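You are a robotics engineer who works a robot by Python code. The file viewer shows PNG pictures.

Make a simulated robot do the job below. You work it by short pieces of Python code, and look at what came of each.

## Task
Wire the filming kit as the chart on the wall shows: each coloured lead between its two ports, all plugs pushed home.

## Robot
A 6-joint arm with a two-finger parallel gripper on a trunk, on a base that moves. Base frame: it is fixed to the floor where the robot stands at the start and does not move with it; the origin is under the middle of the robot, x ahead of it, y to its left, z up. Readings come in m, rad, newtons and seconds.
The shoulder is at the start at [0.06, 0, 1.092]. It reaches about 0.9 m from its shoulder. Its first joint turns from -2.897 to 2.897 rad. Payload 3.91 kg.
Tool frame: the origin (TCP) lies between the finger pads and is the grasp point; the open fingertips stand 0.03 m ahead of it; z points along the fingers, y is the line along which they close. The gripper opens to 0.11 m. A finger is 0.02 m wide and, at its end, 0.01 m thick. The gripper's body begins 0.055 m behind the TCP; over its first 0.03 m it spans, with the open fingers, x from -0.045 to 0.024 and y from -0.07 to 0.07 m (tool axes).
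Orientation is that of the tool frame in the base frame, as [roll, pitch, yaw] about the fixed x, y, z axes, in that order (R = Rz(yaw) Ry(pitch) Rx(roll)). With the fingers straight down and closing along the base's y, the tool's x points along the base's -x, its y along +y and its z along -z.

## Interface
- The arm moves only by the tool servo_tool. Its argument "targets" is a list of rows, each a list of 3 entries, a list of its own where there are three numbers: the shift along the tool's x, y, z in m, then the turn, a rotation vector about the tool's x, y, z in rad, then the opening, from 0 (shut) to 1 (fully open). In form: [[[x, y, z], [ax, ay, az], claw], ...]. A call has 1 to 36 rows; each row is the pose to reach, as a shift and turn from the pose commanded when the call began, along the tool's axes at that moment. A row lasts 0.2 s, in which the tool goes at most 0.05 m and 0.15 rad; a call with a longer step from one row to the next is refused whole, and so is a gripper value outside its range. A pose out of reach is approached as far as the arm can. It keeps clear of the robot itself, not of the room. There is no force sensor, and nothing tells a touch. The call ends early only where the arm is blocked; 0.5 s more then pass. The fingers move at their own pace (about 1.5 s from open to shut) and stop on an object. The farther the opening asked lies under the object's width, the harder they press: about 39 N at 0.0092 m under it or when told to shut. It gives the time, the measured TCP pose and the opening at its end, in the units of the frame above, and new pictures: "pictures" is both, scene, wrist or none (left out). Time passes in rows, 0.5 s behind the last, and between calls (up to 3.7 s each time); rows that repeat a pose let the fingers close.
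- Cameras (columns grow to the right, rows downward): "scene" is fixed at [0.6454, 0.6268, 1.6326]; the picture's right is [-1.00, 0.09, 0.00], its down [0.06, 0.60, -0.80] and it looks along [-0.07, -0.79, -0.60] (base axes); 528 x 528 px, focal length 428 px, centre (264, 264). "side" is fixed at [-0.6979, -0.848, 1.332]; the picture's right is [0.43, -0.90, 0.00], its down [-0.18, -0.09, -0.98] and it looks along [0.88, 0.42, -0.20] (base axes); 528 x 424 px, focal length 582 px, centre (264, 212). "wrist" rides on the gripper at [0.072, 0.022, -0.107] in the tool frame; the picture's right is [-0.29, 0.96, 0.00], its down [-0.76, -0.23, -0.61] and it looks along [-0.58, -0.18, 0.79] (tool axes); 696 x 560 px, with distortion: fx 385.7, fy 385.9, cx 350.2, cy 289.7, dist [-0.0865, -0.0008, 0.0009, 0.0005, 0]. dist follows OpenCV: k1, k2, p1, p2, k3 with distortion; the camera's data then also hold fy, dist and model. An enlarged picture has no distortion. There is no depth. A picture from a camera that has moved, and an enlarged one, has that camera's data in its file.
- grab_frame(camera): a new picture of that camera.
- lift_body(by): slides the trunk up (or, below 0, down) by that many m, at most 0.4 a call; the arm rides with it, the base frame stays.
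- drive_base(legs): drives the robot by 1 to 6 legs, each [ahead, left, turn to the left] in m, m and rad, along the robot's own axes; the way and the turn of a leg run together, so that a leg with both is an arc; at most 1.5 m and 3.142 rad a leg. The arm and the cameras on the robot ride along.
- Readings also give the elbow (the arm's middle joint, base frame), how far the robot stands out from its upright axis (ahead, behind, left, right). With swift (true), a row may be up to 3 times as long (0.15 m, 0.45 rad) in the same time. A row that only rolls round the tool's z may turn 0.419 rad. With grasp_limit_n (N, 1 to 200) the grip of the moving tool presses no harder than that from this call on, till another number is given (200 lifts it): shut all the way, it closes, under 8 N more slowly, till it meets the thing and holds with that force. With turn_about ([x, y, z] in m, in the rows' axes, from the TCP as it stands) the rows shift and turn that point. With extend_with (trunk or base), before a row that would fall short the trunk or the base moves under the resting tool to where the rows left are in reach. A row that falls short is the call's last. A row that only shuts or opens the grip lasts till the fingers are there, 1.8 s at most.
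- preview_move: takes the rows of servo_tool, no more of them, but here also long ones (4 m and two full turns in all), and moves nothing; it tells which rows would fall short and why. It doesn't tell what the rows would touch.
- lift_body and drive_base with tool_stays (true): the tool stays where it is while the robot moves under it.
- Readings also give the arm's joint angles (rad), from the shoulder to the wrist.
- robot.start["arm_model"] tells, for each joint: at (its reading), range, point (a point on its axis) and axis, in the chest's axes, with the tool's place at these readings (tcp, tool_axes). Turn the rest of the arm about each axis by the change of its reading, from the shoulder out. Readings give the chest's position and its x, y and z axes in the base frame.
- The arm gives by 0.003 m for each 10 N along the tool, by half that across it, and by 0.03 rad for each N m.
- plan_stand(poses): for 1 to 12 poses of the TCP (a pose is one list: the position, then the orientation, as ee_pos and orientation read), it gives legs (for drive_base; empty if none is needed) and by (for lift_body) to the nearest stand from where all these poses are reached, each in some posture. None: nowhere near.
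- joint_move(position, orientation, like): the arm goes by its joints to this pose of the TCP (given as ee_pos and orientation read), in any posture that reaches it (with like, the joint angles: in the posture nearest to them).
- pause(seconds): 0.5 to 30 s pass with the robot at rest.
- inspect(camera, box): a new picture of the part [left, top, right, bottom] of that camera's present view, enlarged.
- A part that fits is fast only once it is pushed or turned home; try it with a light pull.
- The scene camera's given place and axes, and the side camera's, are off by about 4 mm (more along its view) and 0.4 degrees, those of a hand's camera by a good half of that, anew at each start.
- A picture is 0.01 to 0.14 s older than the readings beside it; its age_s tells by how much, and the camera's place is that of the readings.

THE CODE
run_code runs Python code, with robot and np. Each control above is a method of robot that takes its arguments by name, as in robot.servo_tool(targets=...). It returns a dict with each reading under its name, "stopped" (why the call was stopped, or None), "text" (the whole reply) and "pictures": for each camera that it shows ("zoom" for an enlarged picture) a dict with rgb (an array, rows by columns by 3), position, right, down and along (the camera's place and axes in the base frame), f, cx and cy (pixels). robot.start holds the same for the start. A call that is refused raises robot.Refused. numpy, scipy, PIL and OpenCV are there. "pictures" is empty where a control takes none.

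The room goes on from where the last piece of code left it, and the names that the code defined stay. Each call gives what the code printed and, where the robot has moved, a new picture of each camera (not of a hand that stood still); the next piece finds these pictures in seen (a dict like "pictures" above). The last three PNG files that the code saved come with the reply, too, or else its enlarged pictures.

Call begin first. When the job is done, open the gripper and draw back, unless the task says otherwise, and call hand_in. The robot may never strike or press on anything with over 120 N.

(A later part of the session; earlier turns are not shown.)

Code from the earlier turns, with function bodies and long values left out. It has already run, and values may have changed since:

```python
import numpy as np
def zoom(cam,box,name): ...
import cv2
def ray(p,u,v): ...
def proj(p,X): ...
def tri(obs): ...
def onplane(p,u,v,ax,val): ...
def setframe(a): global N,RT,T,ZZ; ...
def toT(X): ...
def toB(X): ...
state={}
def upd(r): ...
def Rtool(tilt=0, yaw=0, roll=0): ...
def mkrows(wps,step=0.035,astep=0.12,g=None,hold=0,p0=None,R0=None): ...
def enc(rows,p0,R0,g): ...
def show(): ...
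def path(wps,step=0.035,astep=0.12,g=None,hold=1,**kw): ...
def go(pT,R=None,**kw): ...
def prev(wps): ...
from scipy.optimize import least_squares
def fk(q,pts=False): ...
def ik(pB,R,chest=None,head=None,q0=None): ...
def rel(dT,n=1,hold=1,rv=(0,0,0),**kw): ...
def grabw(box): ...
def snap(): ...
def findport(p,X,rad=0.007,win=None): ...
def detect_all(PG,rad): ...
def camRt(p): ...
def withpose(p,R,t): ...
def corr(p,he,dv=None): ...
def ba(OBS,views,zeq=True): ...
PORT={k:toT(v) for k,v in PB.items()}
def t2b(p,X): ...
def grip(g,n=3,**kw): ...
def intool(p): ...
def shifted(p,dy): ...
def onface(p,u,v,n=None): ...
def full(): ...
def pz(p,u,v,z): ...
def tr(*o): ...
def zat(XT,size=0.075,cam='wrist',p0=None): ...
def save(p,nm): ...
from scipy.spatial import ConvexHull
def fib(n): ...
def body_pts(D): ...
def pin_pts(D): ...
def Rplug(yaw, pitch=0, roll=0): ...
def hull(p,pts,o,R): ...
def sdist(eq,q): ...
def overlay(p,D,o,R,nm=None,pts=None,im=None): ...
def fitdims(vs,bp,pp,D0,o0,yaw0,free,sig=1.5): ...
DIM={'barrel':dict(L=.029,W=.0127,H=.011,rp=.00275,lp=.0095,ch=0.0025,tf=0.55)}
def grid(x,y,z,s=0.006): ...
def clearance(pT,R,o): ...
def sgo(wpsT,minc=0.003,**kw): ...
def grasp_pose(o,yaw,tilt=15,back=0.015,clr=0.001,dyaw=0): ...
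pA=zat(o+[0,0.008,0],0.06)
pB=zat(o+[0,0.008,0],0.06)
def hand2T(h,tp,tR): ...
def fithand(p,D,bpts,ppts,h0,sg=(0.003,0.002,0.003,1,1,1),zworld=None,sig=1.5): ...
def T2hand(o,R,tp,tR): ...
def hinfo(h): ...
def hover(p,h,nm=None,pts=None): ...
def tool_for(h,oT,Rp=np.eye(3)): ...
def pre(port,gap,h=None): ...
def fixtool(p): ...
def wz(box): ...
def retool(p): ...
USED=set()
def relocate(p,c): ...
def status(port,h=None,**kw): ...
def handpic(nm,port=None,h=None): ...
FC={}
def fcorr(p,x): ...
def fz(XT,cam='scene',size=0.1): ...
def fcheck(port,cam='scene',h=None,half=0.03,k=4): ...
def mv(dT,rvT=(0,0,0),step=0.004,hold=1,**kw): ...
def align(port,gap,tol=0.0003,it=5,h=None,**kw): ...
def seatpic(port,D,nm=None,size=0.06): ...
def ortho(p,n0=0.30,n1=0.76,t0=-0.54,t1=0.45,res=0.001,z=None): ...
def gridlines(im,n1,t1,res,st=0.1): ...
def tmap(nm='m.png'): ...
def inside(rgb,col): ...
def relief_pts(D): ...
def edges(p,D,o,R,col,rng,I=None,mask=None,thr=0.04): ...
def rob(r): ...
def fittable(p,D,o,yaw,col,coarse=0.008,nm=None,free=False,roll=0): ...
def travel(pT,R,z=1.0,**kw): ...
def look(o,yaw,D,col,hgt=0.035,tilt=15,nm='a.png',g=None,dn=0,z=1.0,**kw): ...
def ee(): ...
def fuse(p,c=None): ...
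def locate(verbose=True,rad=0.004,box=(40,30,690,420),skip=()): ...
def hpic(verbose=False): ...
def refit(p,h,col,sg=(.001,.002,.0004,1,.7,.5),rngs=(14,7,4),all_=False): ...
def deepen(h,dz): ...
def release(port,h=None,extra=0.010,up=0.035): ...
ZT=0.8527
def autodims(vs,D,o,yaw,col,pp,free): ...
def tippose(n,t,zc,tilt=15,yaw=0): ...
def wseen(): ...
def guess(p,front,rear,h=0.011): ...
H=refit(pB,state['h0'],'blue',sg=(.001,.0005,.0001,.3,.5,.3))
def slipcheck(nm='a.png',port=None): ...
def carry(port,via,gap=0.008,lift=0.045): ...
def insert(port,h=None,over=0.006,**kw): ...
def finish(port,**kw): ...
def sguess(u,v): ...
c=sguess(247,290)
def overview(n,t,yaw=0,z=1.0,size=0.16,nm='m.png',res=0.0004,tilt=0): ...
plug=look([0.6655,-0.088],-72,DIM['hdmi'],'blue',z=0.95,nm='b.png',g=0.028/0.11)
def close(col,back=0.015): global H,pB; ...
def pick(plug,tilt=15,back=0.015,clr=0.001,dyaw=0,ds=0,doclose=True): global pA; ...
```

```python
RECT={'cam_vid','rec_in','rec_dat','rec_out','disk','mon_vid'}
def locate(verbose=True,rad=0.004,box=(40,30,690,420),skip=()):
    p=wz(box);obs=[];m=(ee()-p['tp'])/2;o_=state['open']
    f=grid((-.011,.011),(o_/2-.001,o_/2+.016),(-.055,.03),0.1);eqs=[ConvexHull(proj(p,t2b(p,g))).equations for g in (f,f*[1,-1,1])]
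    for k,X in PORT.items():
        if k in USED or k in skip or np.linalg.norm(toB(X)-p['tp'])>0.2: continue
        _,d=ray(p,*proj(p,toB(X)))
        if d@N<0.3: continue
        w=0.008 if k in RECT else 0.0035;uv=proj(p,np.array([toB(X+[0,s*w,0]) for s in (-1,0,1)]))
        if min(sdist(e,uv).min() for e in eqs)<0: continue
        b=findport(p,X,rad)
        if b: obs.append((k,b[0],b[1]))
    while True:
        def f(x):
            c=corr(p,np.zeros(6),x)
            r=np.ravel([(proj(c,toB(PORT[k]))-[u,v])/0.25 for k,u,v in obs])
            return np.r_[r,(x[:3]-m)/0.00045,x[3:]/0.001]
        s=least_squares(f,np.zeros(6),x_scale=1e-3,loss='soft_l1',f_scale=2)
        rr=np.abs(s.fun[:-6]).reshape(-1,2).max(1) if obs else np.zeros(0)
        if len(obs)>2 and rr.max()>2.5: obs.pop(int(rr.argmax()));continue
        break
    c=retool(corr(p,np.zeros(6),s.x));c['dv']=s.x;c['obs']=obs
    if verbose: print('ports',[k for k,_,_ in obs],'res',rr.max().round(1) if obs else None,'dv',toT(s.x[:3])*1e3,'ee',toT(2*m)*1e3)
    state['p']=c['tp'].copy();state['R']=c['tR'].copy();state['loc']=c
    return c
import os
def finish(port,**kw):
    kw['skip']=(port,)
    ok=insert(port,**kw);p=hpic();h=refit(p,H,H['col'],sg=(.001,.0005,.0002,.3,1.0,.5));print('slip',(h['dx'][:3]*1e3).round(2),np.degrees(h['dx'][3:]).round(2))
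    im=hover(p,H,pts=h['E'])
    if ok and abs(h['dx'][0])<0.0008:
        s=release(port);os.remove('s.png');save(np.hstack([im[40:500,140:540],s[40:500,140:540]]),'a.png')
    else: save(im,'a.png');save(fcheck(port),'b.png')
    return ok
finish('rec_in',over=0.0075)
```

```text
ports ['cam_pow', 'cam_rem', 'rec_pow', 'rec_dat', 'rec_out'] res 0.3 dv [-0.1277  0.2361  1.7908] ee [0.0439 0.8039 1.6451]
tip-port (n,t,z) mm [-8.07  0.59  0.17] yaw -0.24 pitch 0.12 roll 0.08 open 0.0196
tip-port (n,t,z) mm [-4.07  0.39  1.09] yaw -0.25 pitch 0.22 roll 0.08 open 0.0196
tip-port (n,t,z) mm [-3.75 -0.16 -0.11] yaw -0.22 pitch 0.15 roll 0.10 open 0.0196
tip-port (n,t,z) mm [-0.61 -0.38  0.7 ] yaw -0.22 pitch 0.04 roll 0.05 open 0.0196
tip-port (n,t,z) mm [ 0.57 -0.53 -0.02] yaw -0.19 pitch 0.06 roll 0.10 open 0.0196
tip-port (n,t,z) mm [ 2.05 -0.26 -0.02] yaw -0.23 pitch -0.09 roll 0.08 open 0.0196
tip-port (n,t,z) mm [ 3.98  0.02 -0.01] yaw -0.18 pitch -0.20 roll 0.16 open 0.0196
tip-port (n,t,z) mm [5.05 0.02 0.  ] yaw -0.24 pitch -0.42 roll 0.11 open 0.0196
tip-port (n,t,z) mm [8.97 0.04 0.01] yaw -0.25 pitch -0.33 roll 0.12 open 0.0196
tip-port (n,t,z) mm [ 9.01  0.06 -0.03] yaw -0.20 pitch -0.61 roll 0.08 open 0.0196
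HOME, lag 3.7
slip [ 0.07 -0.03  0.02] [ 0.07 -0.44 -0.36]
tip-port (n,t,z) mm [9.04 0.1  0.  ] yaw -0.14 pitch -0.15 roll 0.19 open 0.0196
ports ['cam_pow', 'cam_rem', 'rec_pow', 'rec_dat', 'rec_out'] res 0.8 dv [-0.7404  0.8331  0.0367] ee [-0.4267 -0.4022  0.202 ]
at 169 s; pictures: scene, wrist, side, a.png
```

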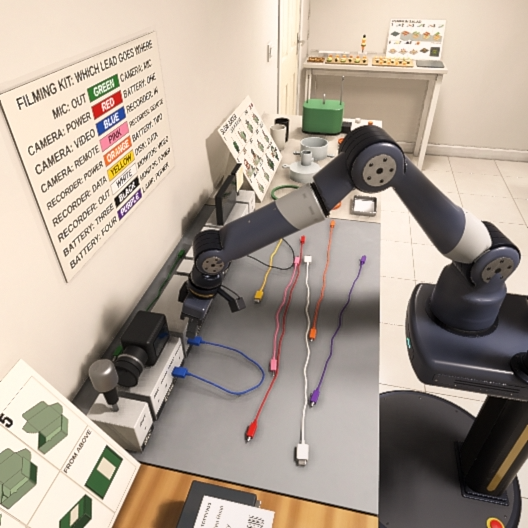

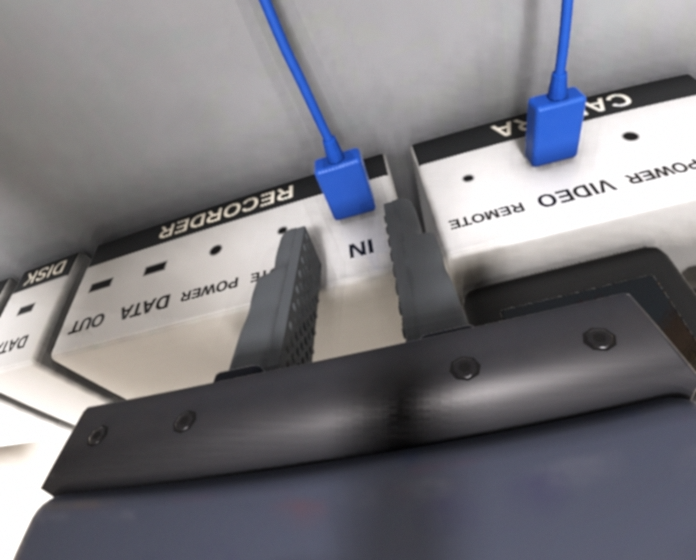

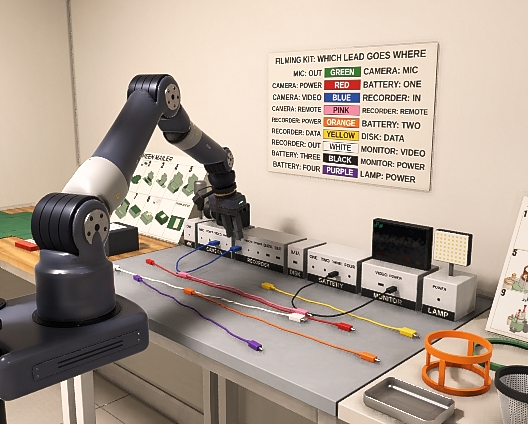

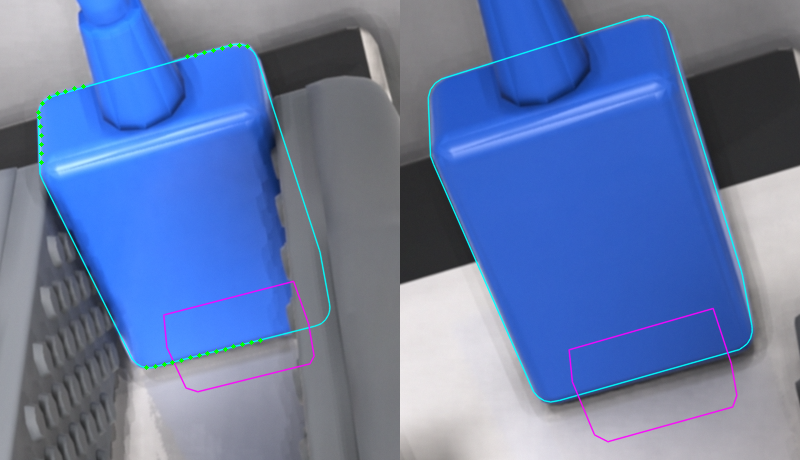

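```python
grip(0.55)
pv=[];X0=np.array([0.624,-0.055,ZT+0.006])
first=True
for pT,R in [([0.65,-0.02,0.96],Rtool(10,-35)),([0.63,-0.055,0.96],Rtool(15,0)),([0.625,-0.075,0.95],Rtool(15,60))]:
    travel(pT,R,z=1.0 if first else 0.96);first=False;p=zat(X0,0.075);pv.append(relocate(p,locate()))
D0=dict(L=.030,W=.017,H=.010,pw=.012,ph=.0045,lp=.010,ch=.002,cw=.0008,r=.0018)
pl=fittable(pv[1],D0,[0.624,-0.042],90,'yellow')
D,o,yw,cs,bp=autodims(pv,D0,pl['o'],pl['yaw'],'yellow',[[],[],[]],['L','W','H','r'])
```

```text
ports ['rec_pow', 'rec_dat', 'rec_out', 'b1'] res 0.5 dv [-0.6862  1.1247  0.5913] ee [-1.4775  0.7216  0.774 ]
ports ['rec_pow', 'rec_dat', 'disk', 'b1'] res 0.5 dv [-0.5774  0.6294 -0.745 ] ee [-0.9734  0.9136 -0.9164]
ports ['rec_out', 'b1', 'b2'] res 0.8 dv [ 0.5511 -1.4593 -0.3593] ee [-0.0047 -0.1449 -0.6544]
yellow o [ 0.6244 -0.0416  0.8577] yaw 88.1  n 85 med res 0.62 mean 0.61
o [ 0.6243 -0.0414  0.8583] yaw 88.18624680232136 {'L': (np.float64(30.15), np.float64(0.19)), 'W': (np.float64(17.32), np.float64(0.14)), 'H': (np.float64(11.1), np.float64(0.34)), 'r': (np.float64(2.19), np.float64(0.24))} rms 0.18326040386607212
o [ 0.6243 -0.0414  0.8583] yaw 88.17239778683246 {'L': (np.float64(30.17), np.float64(0.14)), 'W': (np.float64(17.3), np.float64(0.09)), 'H': (np.float64(11.18), np.float64(0.18)), 'r': (np.float64(2.2), np.float64(0.13))} rms 0.34436534395597757
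o [ 0.6243 -0.0414  0.8583] yaw 88.17029949383007 {'L': (np.float64(30.17), np.float64(0.12)), 'W': (np.float64(17.29), np.float64(0.08)), 'H': (np.float64(11.2), np.float64(0.13)), 'r': (np.float64(2.2), np.float64(0.09))} rms 0.4812531980856298
at 178 s; pictures: scene, wrist, side, a.png
```

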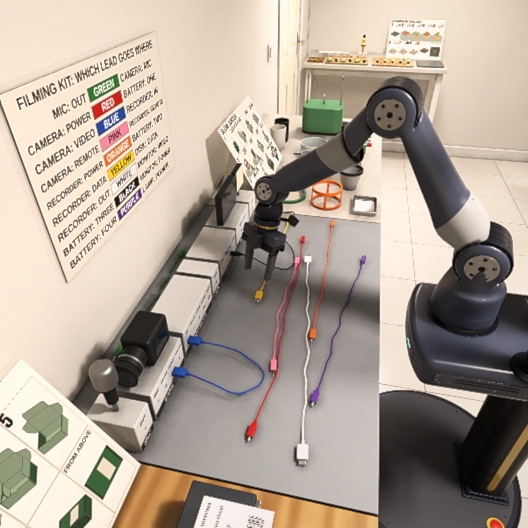

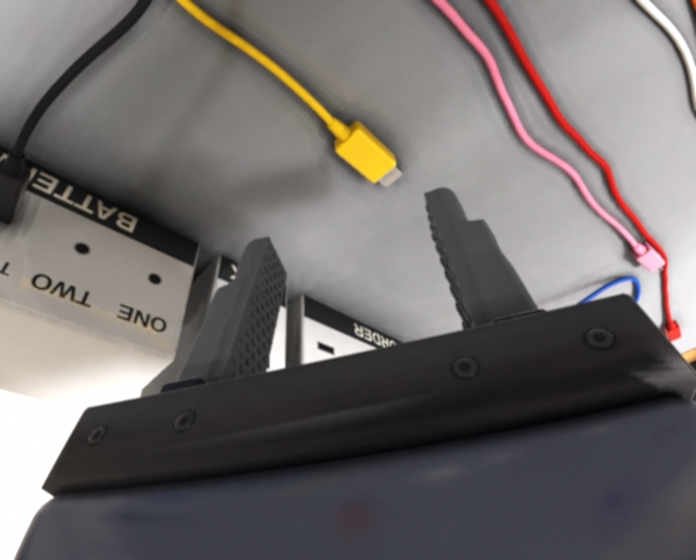

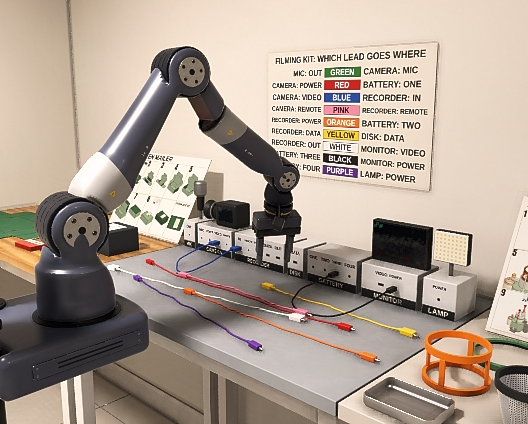

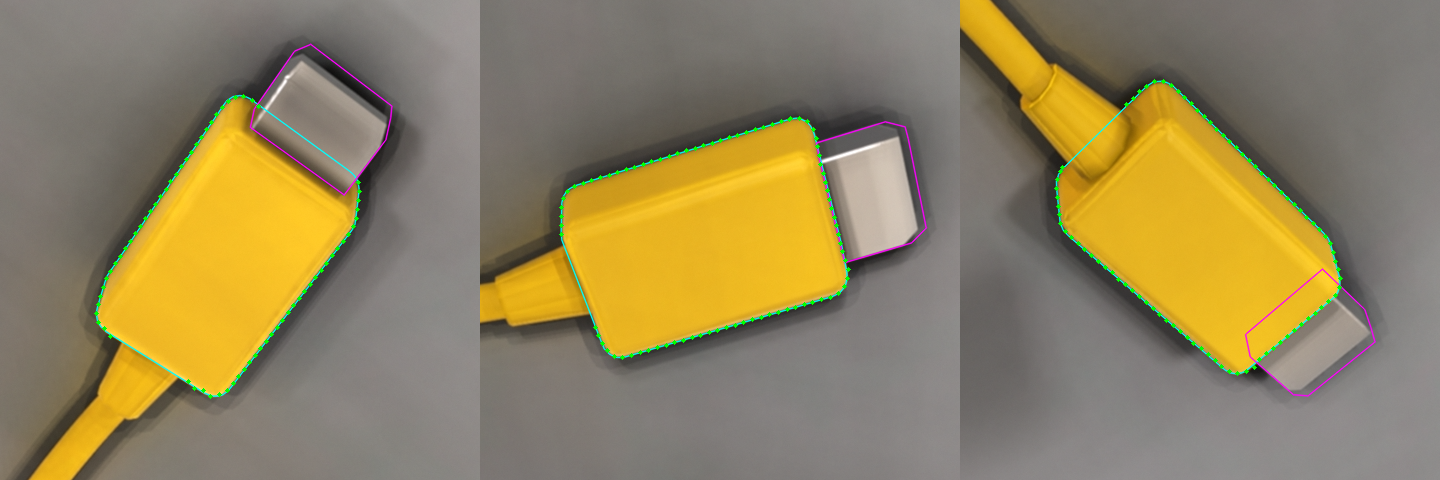

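```python
DIM['usb']=dict(D);DIM['usb'].update(lp=0.009)
plug=look(o[:2],yw,DIM['usb'],'yellow',z=0.95,nm=None)
pick(plug)
c=toT(state['p'])
sgo([(c+[0,0.01,0.04],state['R']),([0.615,0.08,0.945],Rtool(15,90)),([0.61,0.16,0.965],Rtool(15,85)),([0.61,0.27,0.965],Rtool(15,80))],step=0.015,hold=2);
```

```text
yellow o [ 0.6239 -0.041   0.8583] yaw 88.0  n 75 med res 0.24 mean -0.24
yellow o [ 0.6238 -0.0414  0.8583] yaw 88.2  n 92 med res 0.30 mean -0.26
tool-gp [-0.1125 -0.4031 -0.6272]
hand o [-15.0922   0.0854  30.3272] tilt 15.03 yaw 0.29 roll -0.13
opening 0.0157
hand o [-15.0152   0.0065  30.4699] tilt 15.19 yaw 0.01 roll -0.08
at 189 s; pictures: scene, wrist, side, b.png
```

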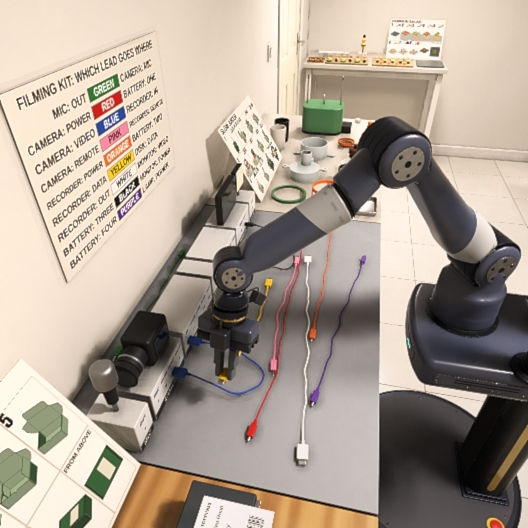

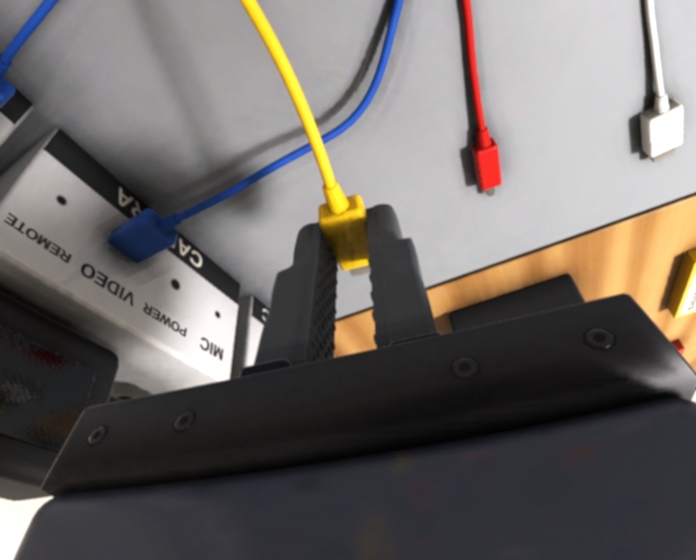

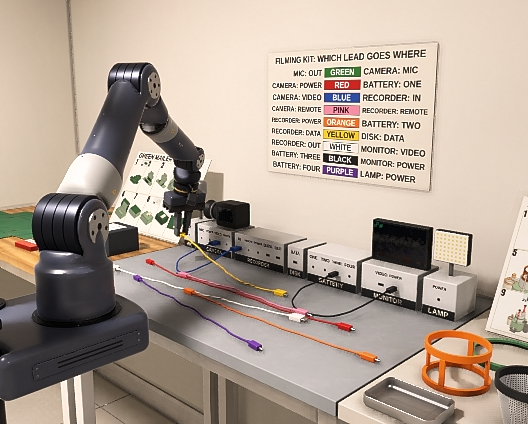

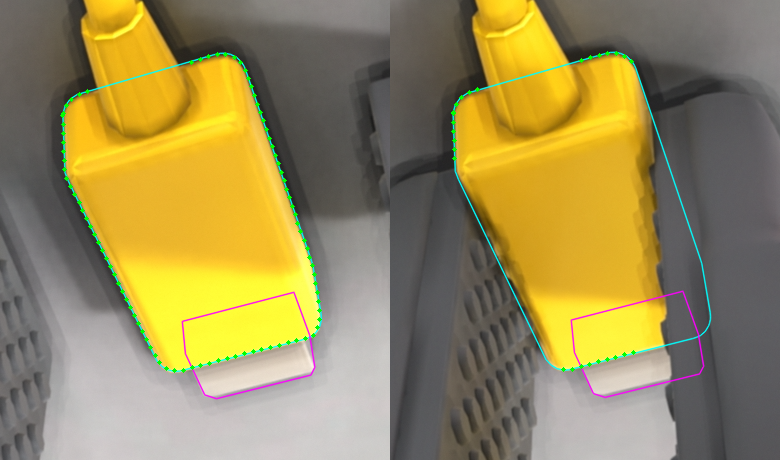

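```python
h=carry('rec_dat',[([0.62,0.22,0.99],40),([0.64,0.14,1.0],5),([0.665,0.07,0.97],0)],lift=0.005)
```

```text
ports ['rec_rem', 'rec_pow', 'disk', 'b1'] res 0.8 dv [-1.0711  0.0425  0.1168] ee [-0.7344  1.0226  0.1918]
tip-port (n,t,z) mm [-7.76 -1.47 -0.2 ] yaw -0.06 pitch 0.36 roll -0.36 open 0.0157
slip (a,s,u mm; roll,pitch,yaw deg) [-0.04  0.18 -0.07] [-0.01  0.72  0.29] 26
at 195 s; pictures: scene, wrist, side, a.png
```

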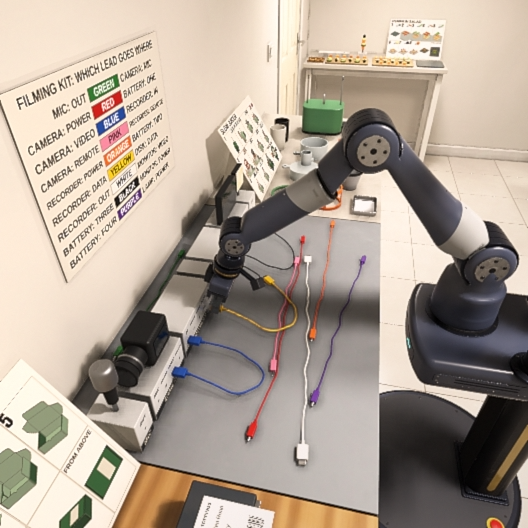

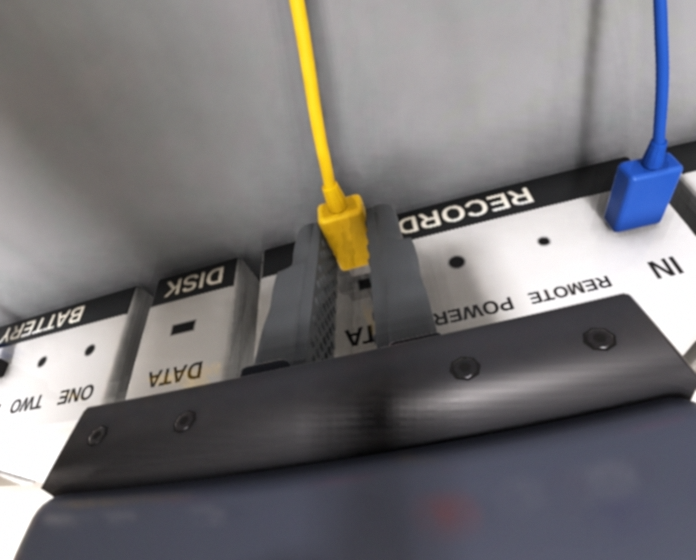

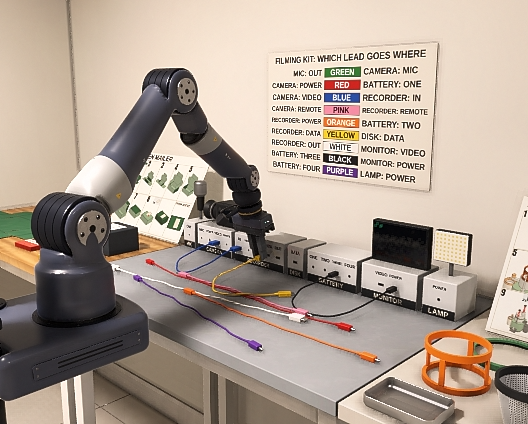

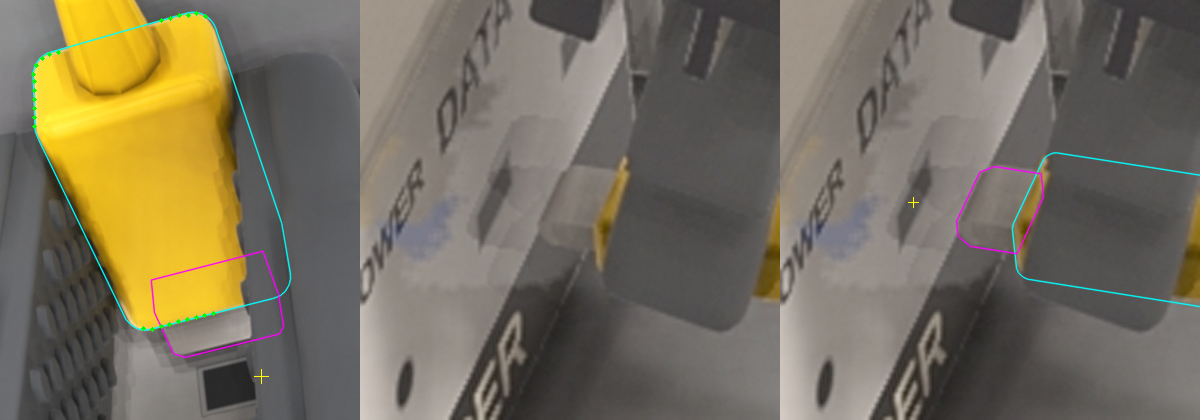

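```python
ok=finish('rec_dat',over=0.0075)
if ok:
    c=sguess(269,280);print(c);overview(c[0],c[1],-30,z=0.98)
```

```text
ports ['rec_rem', 'rec_pow', 'disk', 'b1'] res 0.7 dv [-1.0782  0.0445  0.1223] ee [-0.7344  1.0226  0.1918]
tip-port (n,t,z) mm [-7.77 -1.46 -0.19] yaw -0.06 pitch 0.36 roll -0.36 open 0.0157
tip-port (n,t,z) mm [-3.95  0.28  0.45] yaw 0.00 pitch 0.08 roll 0.08 open 0.0157
tip-port (n,t,z) mm [-4.02  0.39  0.68] yaw 0.01 pitch 0.12 roll 0.08 open 0.0157
tip-port (n,t,z) mm [-2.57  0.05 -0.47] yaw -0.06 pitch 0.20 roll 0.12 open 0.0157
ports ['rec_rem', 'rec_pow', 'disk', 'b1'] res 1.1 dv [-0.9246  0.7752 -1.1037] ee [-0.2579  0.9203 -1.2877]
tip-port (n,t,z) mm [-2.71  0.01 -0.32] yaw -0.07 pitch 0.22 roll 0.11 open 0.0157
tip-port (n,t,z) mm [-1.24 -0.18  0.84] yaw -0.10 pitch 0.29 roll 0.04 open 0.0157
tip-port (n,t,z) mm [ 0.81 -0.11  0.16] yaw -0.02 pitch 0.15 roll 0.14 open 0.0157
tip-port (n,t,z) mm [ 2.75 -0.07 -0.02] yaw -0.07 pitch -0.26 roll 0.01 open 0.0157
tip-port (n,t,z) mm [4.38 0.01 0.03] yaw -0.08 pitch -0.47 roll 0.01 open 0.0157
tip-port (n,t,z) mm [ 5.37 -0.08  0.09] yaw 0.06 pitch -0.84 roll 0.08 open 0.0157
tip-port (n,t,z) mm [ 9.26 -0.1   0.05] yaw -0.02 pitch -0.60 roll 0.08 open 0.0157
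tip-port (n,t,z) mm [ 9.27 -0.12  0.04] yaw -0.11 pitch -0.88 roll 0.02 open 0.0157
HOME, lag 5.5
slip [-0.04  0.04 -0.01] [0.02 0.23 0.21]
tip-port (n,t,z) mm [ 9.32 -0.11  0.08] yaw -0.11 pitch -0.26 roll 0.02 open 0.0157
ports ['rec_rem', 'rec_pow', 'disk', 'b1'] res 0.5 dv [-0.5238 -0.5486 -0.8302] ee [-2.0761 -0.2856 -0.6443]
[ 0.6094 -0.1268  0.8607]
at 208 s; pictures: scene, wrist, side, a.png, m.png
```

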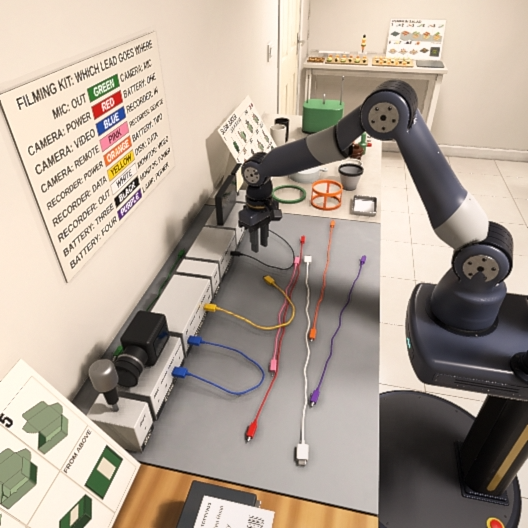

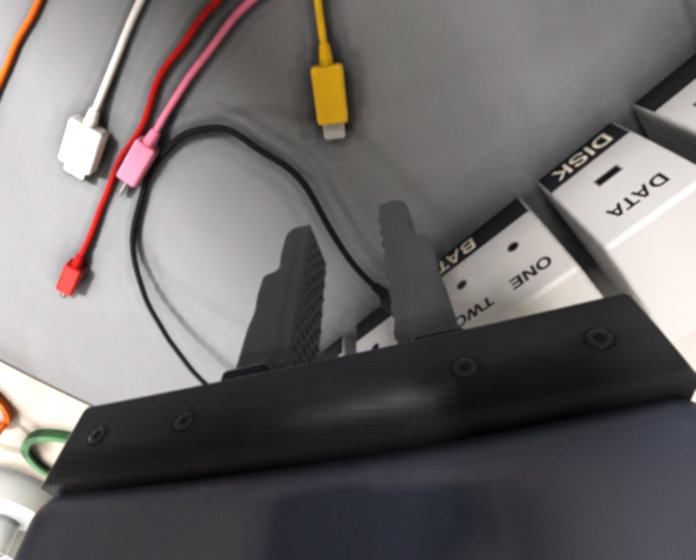

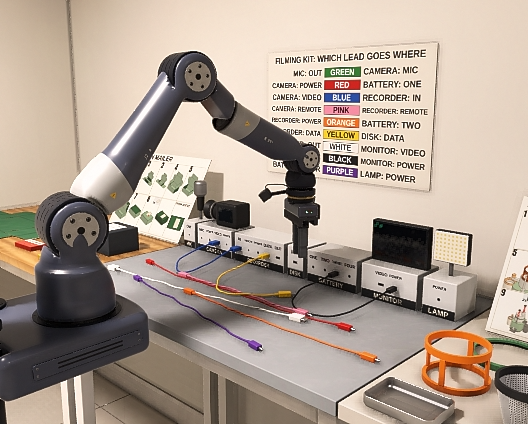

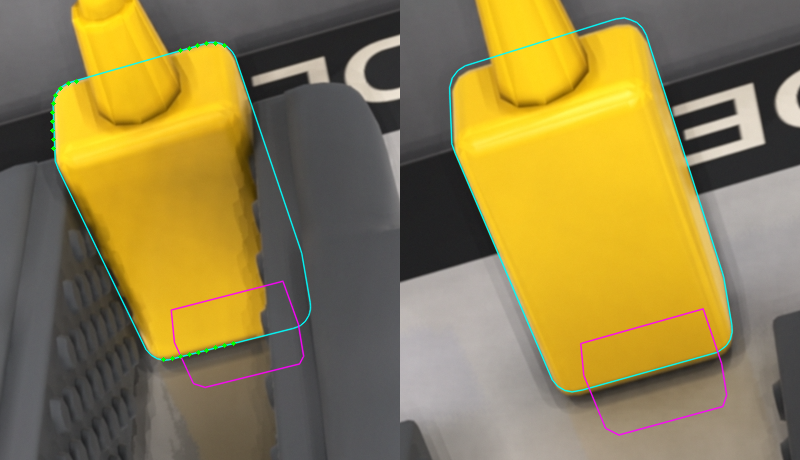

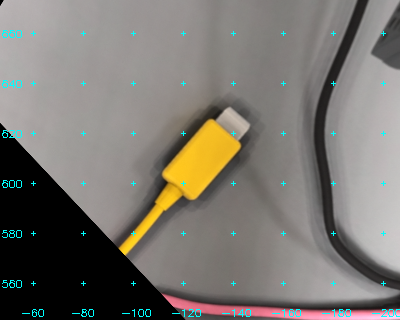

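```python
plug=look([0.621,-0.137],-39,DIM['usb'],'yellow',z=0.95,nm=None)
pick(plug)
h=carry('disk',[([0.65,-0.08,0.935],-15)])
```

```text
yellow o [ 0.6218 -0.1371  0.8583] yaw -41.0  n 74 med res 0.57 mean 0.57
yellow o [ 0.621  -0.1377  0.8583] yaw -41.1  n 92 med res 0.57 mean 0.28
tool-gp [ 0.0352 -1.4666  0.0743]
hand o [-13.8346  -0.089   30.7668] tilt 15.16 yaw -0.19 roll 0.39
opening 0.0157
hand o [-13.7794  -0.0204  30.9769] tilt 15.30 yaw 0.11 roll 0.10
ports ['rec_pow', 'rec_out', 'b1', 'b2', 'b4'] res 0.4 dv [-0.2759  0.692   0.6274] ee [-0.1816  1.6696  0.7081]
tip-port (n,t,z) mm [-9.15  1.25 -2.83] yaw 0.05 pitch 0.08 roll -0.20 open 0.0157
slip (a,s,u mm; roll,pitch,yaw deg) [-0.02  0.2  -0.18] [-0.04  1.41  0.17] 28
at 216 s; pictures: scene, wrist, side, b.png, a.png
```

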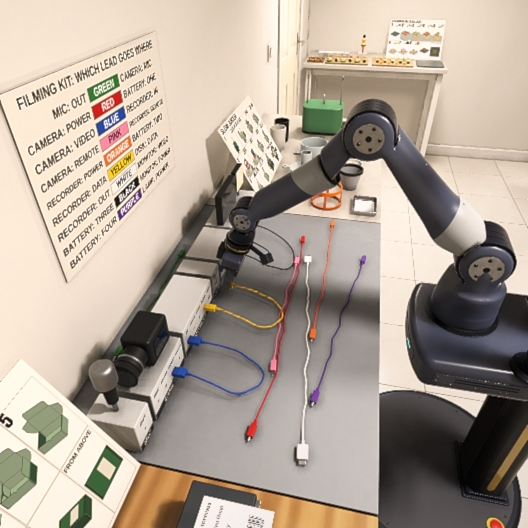

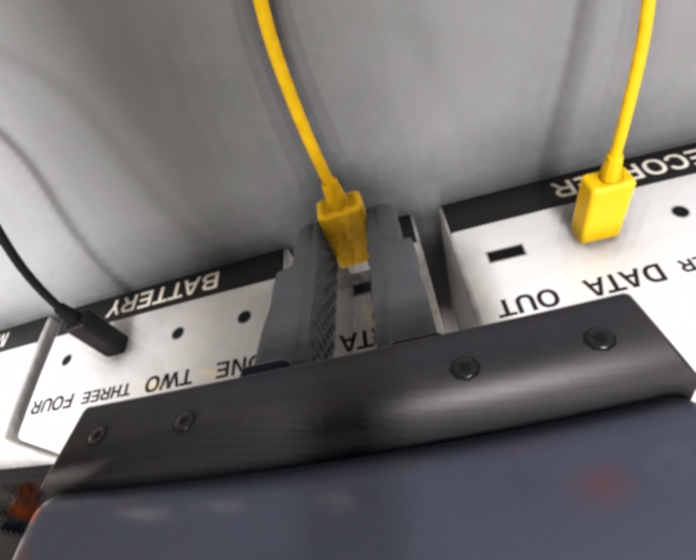

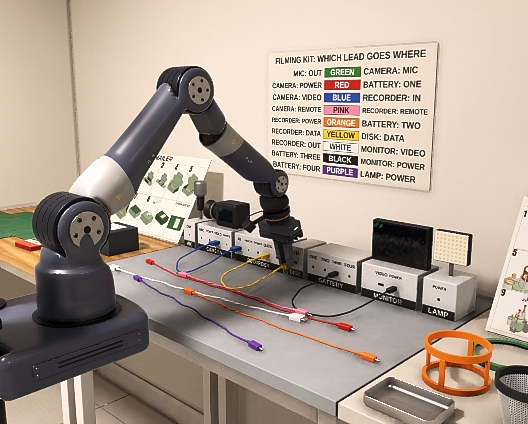

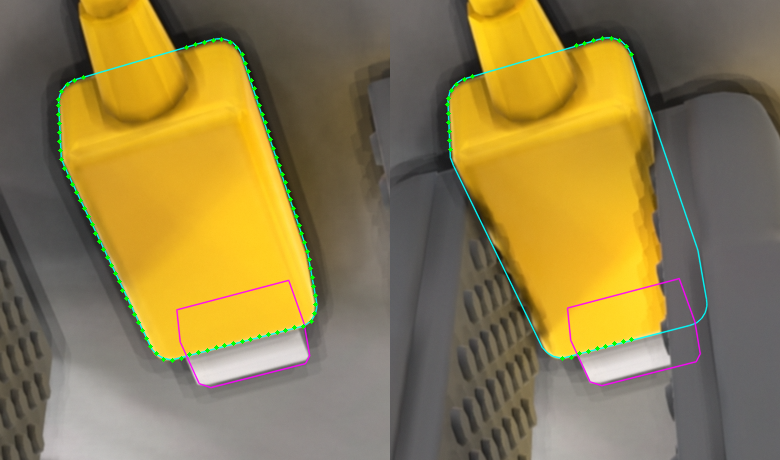

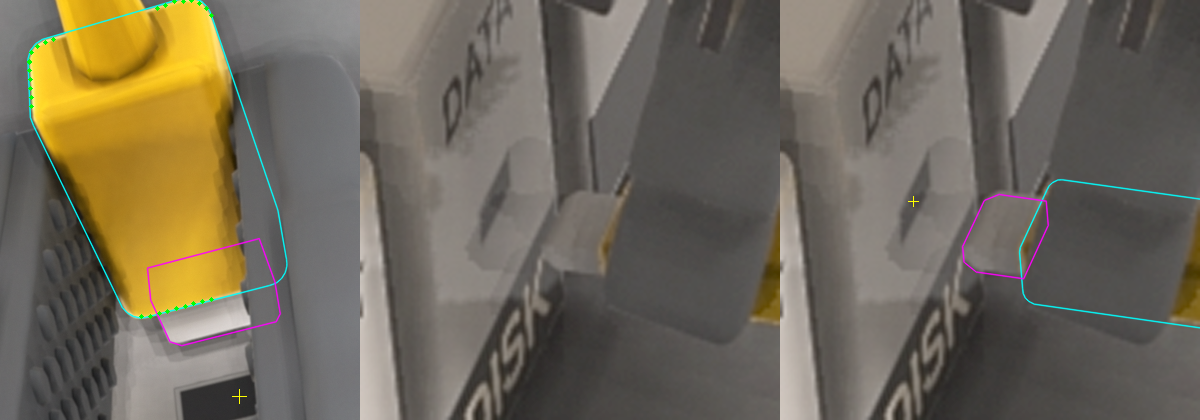

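```python
ok=finish('disk',over=0.0075)
if ok:
    travel([0.58,-0.45,1.12],Rtool(5),z=1.12);tmap()
```

```text
ports ['rec_pow', 'rec_out', 'b1', 'b2', 'b4'] res 0.4 dv [-0.2764  0.6933  0.6267] ee [-0.1816  1.6696  0.7081]
tip-port (n,t,z) mm [-9.15  1.25 -2.83] yaw 0.05 pitch 0.08 roll -0.20 open 0.0157
tip-port (n,t,z) mm [-2.11 -0.82  1.23] yaw 0.05 pitch -0.03 roll -0.21 open 0.0157
tip-port (n,t,z) mm [-3.17  0.01  0.33] yaw 0.02 pitch 0.07 roll -0.23 open 0.0157
tip-port (n,t,z) mm [-1.99 -0.61 -0.59] yaw 0.02 pitch 0.01 roll -0.22 open 0.0157
tip-port (n,t,z) mm [-0.21 -0.05  0.41] yaw 0.03 pitch 0.01 roll -0.20 open 0.0157
tip-port (n,t,z) mm [1.57 0.43 0.15] yaw -0.01 pitch -0.03 roll -0.23 open 0.0157
tip-port (n,t,z) mm [2.86 0.34 0.13] yaw 0.08 pitch -0.40 roll -0.19 open 0.0157
tip-port (n,t,z) mm [4.35 0.27 0.15] yaw 0.00 pitch -0.55 roll -0.22 open 0.0157
tip-port (n,t,z) mm [7.93 0.25 0.1 ] yaw 0.04 pitch -0.63 roll -0.23 open 0.0157
tip-port (n,t,z) mm [9.24 0.2  0.11] yaw 0.02 pitch -0.51 roll -0.22 open 0.0157
tip-port (n,t,z) mm [9.27 0.23 0.07] yaw 0.03 pitch -0.80 roll -0.25 open 0.0157
HOME, lag 5.6
slip [-0.04  0.19  0.01] [-0.1   0.76  0.27]
tip-port (n,t,z) mm [9.28 0.18 0.18] yaw 0.05 pitch 0.17 roll -0.22 open 0.0157
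ports ['rec_pow', 'rec_out', 'b1', 'b2', 'b4'] res 0.4 dv [-0.4932 -0.5661  0.0874] ee [-0.306  -0.6379 -0.9047]
at 230 s; pictures: scene, wrist, side, a.png, m.png
```

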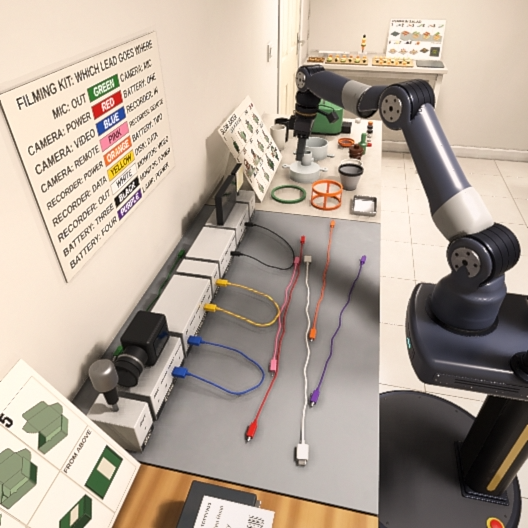

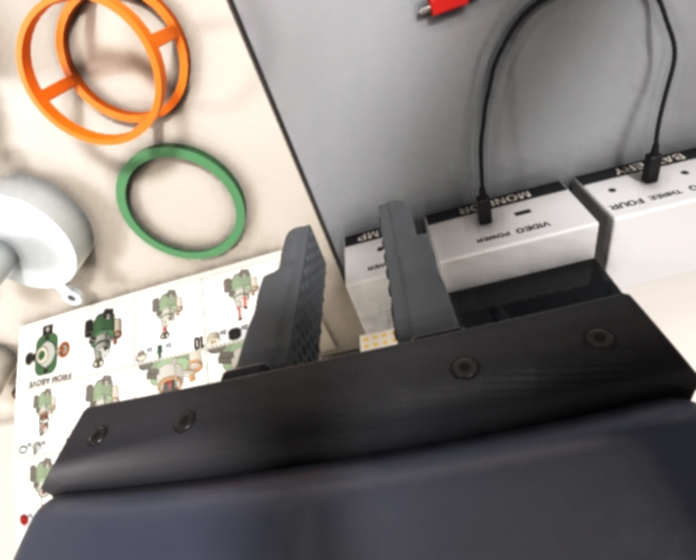

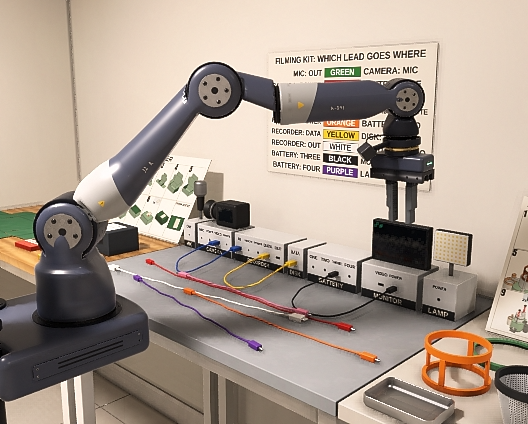

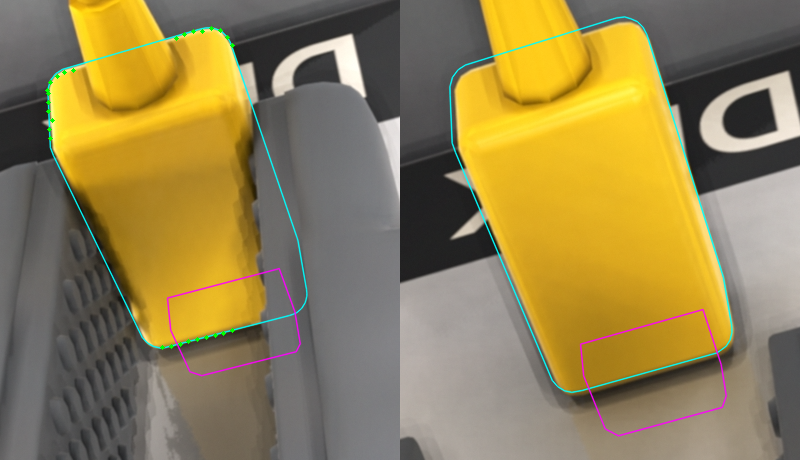

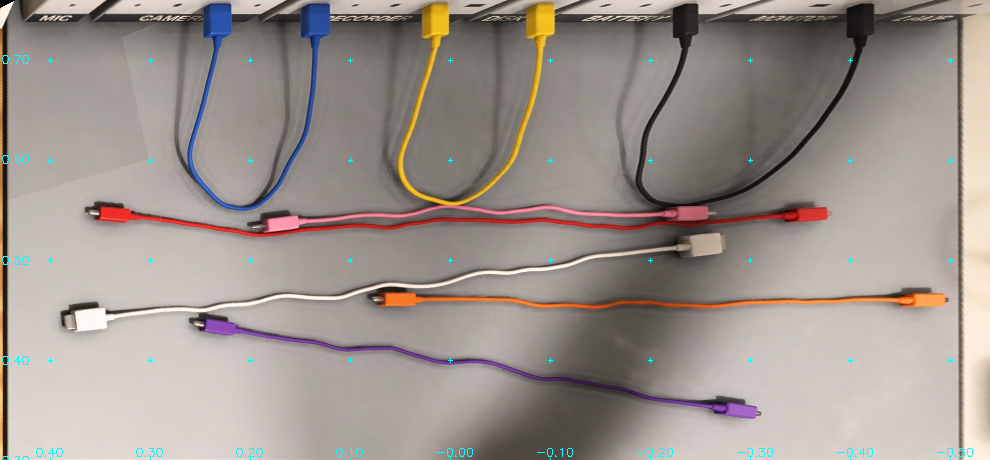

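```python
def rake(n0,t0,n1,t1,yaw=0,tilt=10,z=1.0):
    a,R=tippose(n0,t0,0.03,tilt,yaw);travel(a,R,z=z,g=0.0);locate(False)
    a,R=tippose(n0,t0,0.001,tilt,yaw);sgo([(a,R)],step=0.008,hold=1)
    b,R=tippose(n1,t1,0.001,tilt,yaw);u=(a-b)/np.linalg.norm(a-b)
    sgo([(b,R),(b+u*0.006+[0,0,0.003],R)],step=0.008,hold=0);sgo([(b+u*0.006+[0,0,0.06],R)],step=0.02,hold=1)
rake(0.558,0.285,0.497,0.27)
grip(0.5)
pv=[];X0=np.array([0.536,0.175,ZT+0.006])
for pT,R in [([0.55,0.20,0.96],Rtool(10,-35)),([0.545,0.175,0.96],Rtool(15,0)),([0.535,0.15,0.95],Rtool(15,70))]:
    travel(pT,R,z=0.96);p=zat(X0,0.075);pv.append(relocate(p,locate(False)))
D0=dict(L=.029,W=.013,H=.011,rp=.00175,lp=.014,ch=.002,tf=.5,r=.0018)
pl=fittable(pv[1],D0,[0.536,0.186],93,'pink')
D,o,yw,cs,bp=autodims(pv,D0,pl['o'],pl['yaw'],'pink',[[],[],[]],['L','W','H','r'])
```

```text
pink o [0.5361 0.1862 0.8582] yaw 96.9  n 68 med res 0.64 mean 0.60
o [0.5351 0.187  0.859 ] yaw 97.04022175858809 {'L': (np.float64(30.2), np.float64(0.26)), 'W': (np.float64(13.31), np.float64(0.15)), 'H': (np.float64(11.49), np.float64(0.39)), 'r': (np.float64(2.33), np.float64(0.29))} rms 0.332451722149441
o [0.5351 0.1871 0.859 ] yaw 97.0467741815525 {'L': (np.float64(30.19), np.float64(0.17)), 'W': (np.float64(13.32), np.float64(0.09)), 'H': (np.float64(11.41), np.float64(0.19)), 'r': (np.float64(2.29), np.float64(0.14))} rms 0.4709733363458704
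o [0.5351 0.1871 0.8591] yaw 97.0555665061439 {'L': (np.float64(30.25), np.float64(0.15)), 'W': (np.float64(13.33), np.float64(0.07)), 'H': (np.float64(11.48), np.float64(0.13)), 'r': (np.float64(2.35), np.float64(0.1))} rms 0.5014134567202644
at 249 s; pictures: scene, wrist, side, a.png
```

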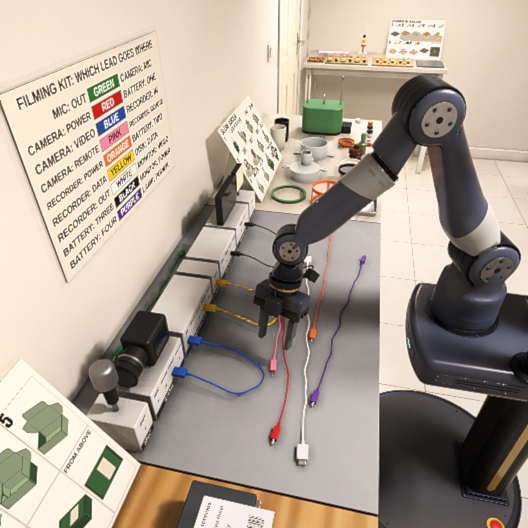

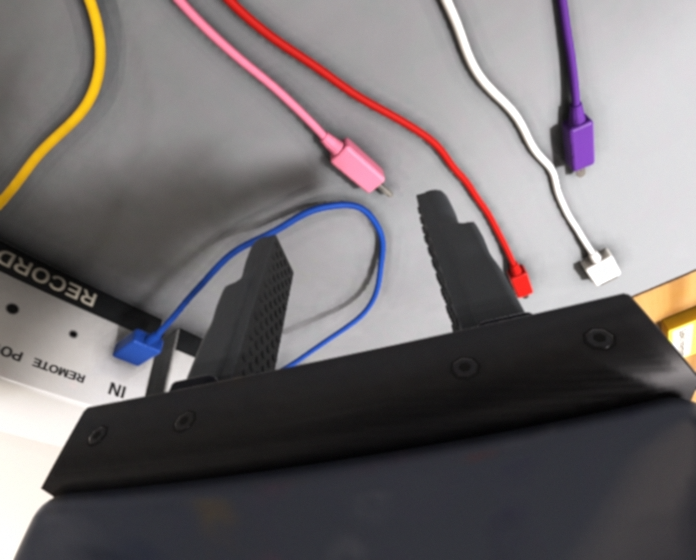

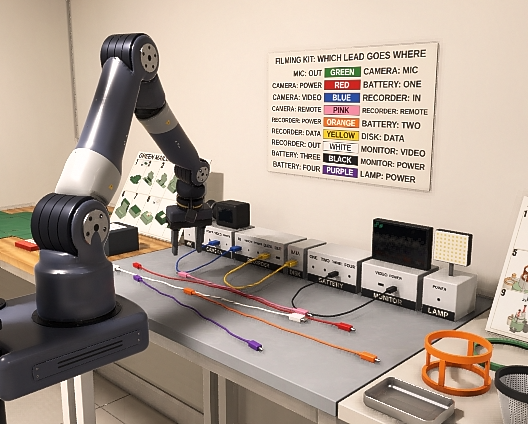

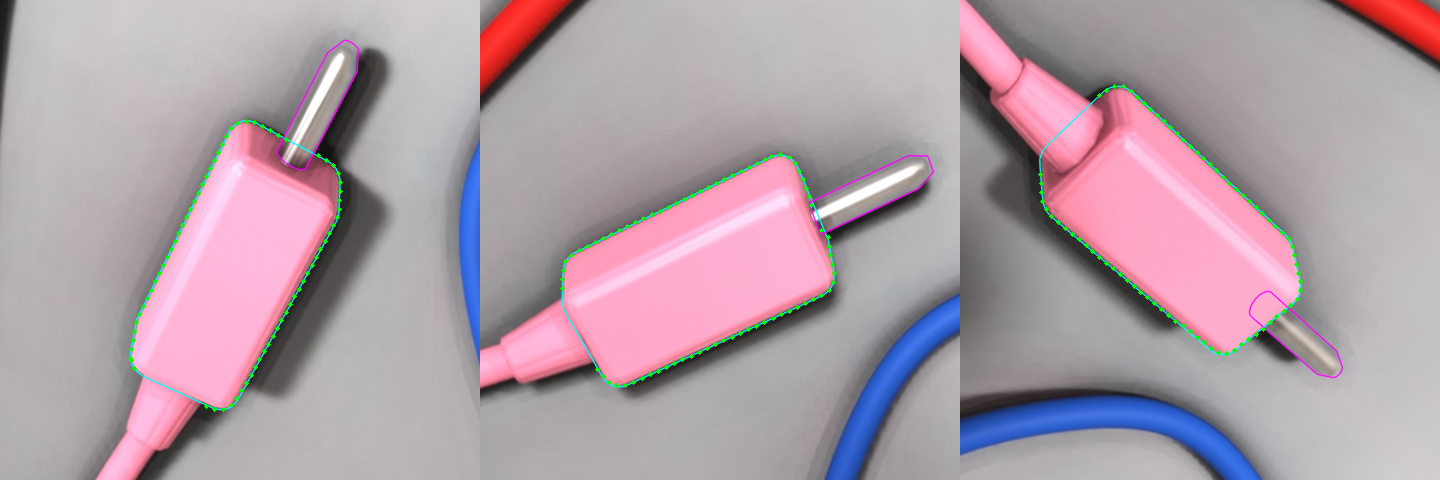

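```python
DIM['jack']=dict(D);DIM['jack'].update(lp=0.0138,H=0.0112)
plug=look(o[:2],yw,DIM['jack'],'pink',z=0.95,nm=None,g=0.024/0.11)
pick(plug)
h=carry('cam_rem',[([0.57,0.21,0.955],70),([0.63,0.225,0.96],20),([0.665,0.222,0.95],0)],lift=0.05)
```

```text
pink o [0.5347 0.1899 0.8583] yaw 97.9  n 66 med res 0.73 mean 0.73
pink o [0.5345 0.1884 0.8583] yaw 97.4  n 81 med res 0.76 mean 0.64
tool-gp [0.3571 0.6802 0.4548]
hand o [-12.8495   0.7187  30.8925] tilt 15.15 yaw -0.34 roll 0.44
opening 0.0119
hand o [-12.4805   0.024   30.7431] tilt 14.98 yaw 0.07 roll 0.08
ports ['cam_mic', 'cam_pow', 'rec_rem', 'rec_pow'] res 0.8 dv [-1.1966 -0.1184 -0.251 ] ee [-1.7047  0.3554 -1.3505]
tip-port (n,t,z) mm [-9.69 -0.31 -0.02] yaw 0.20 pitch 0.34 roll -0.32 open 0.0119
slip (a,s,u mm; roll,pitch,yaw deg) [ 0.13 -0.04 -0.01] [-0.06 -0.69  0.1 ] 20
at 259 s; pictures: scene, wrist, side, b.png, a.png
```

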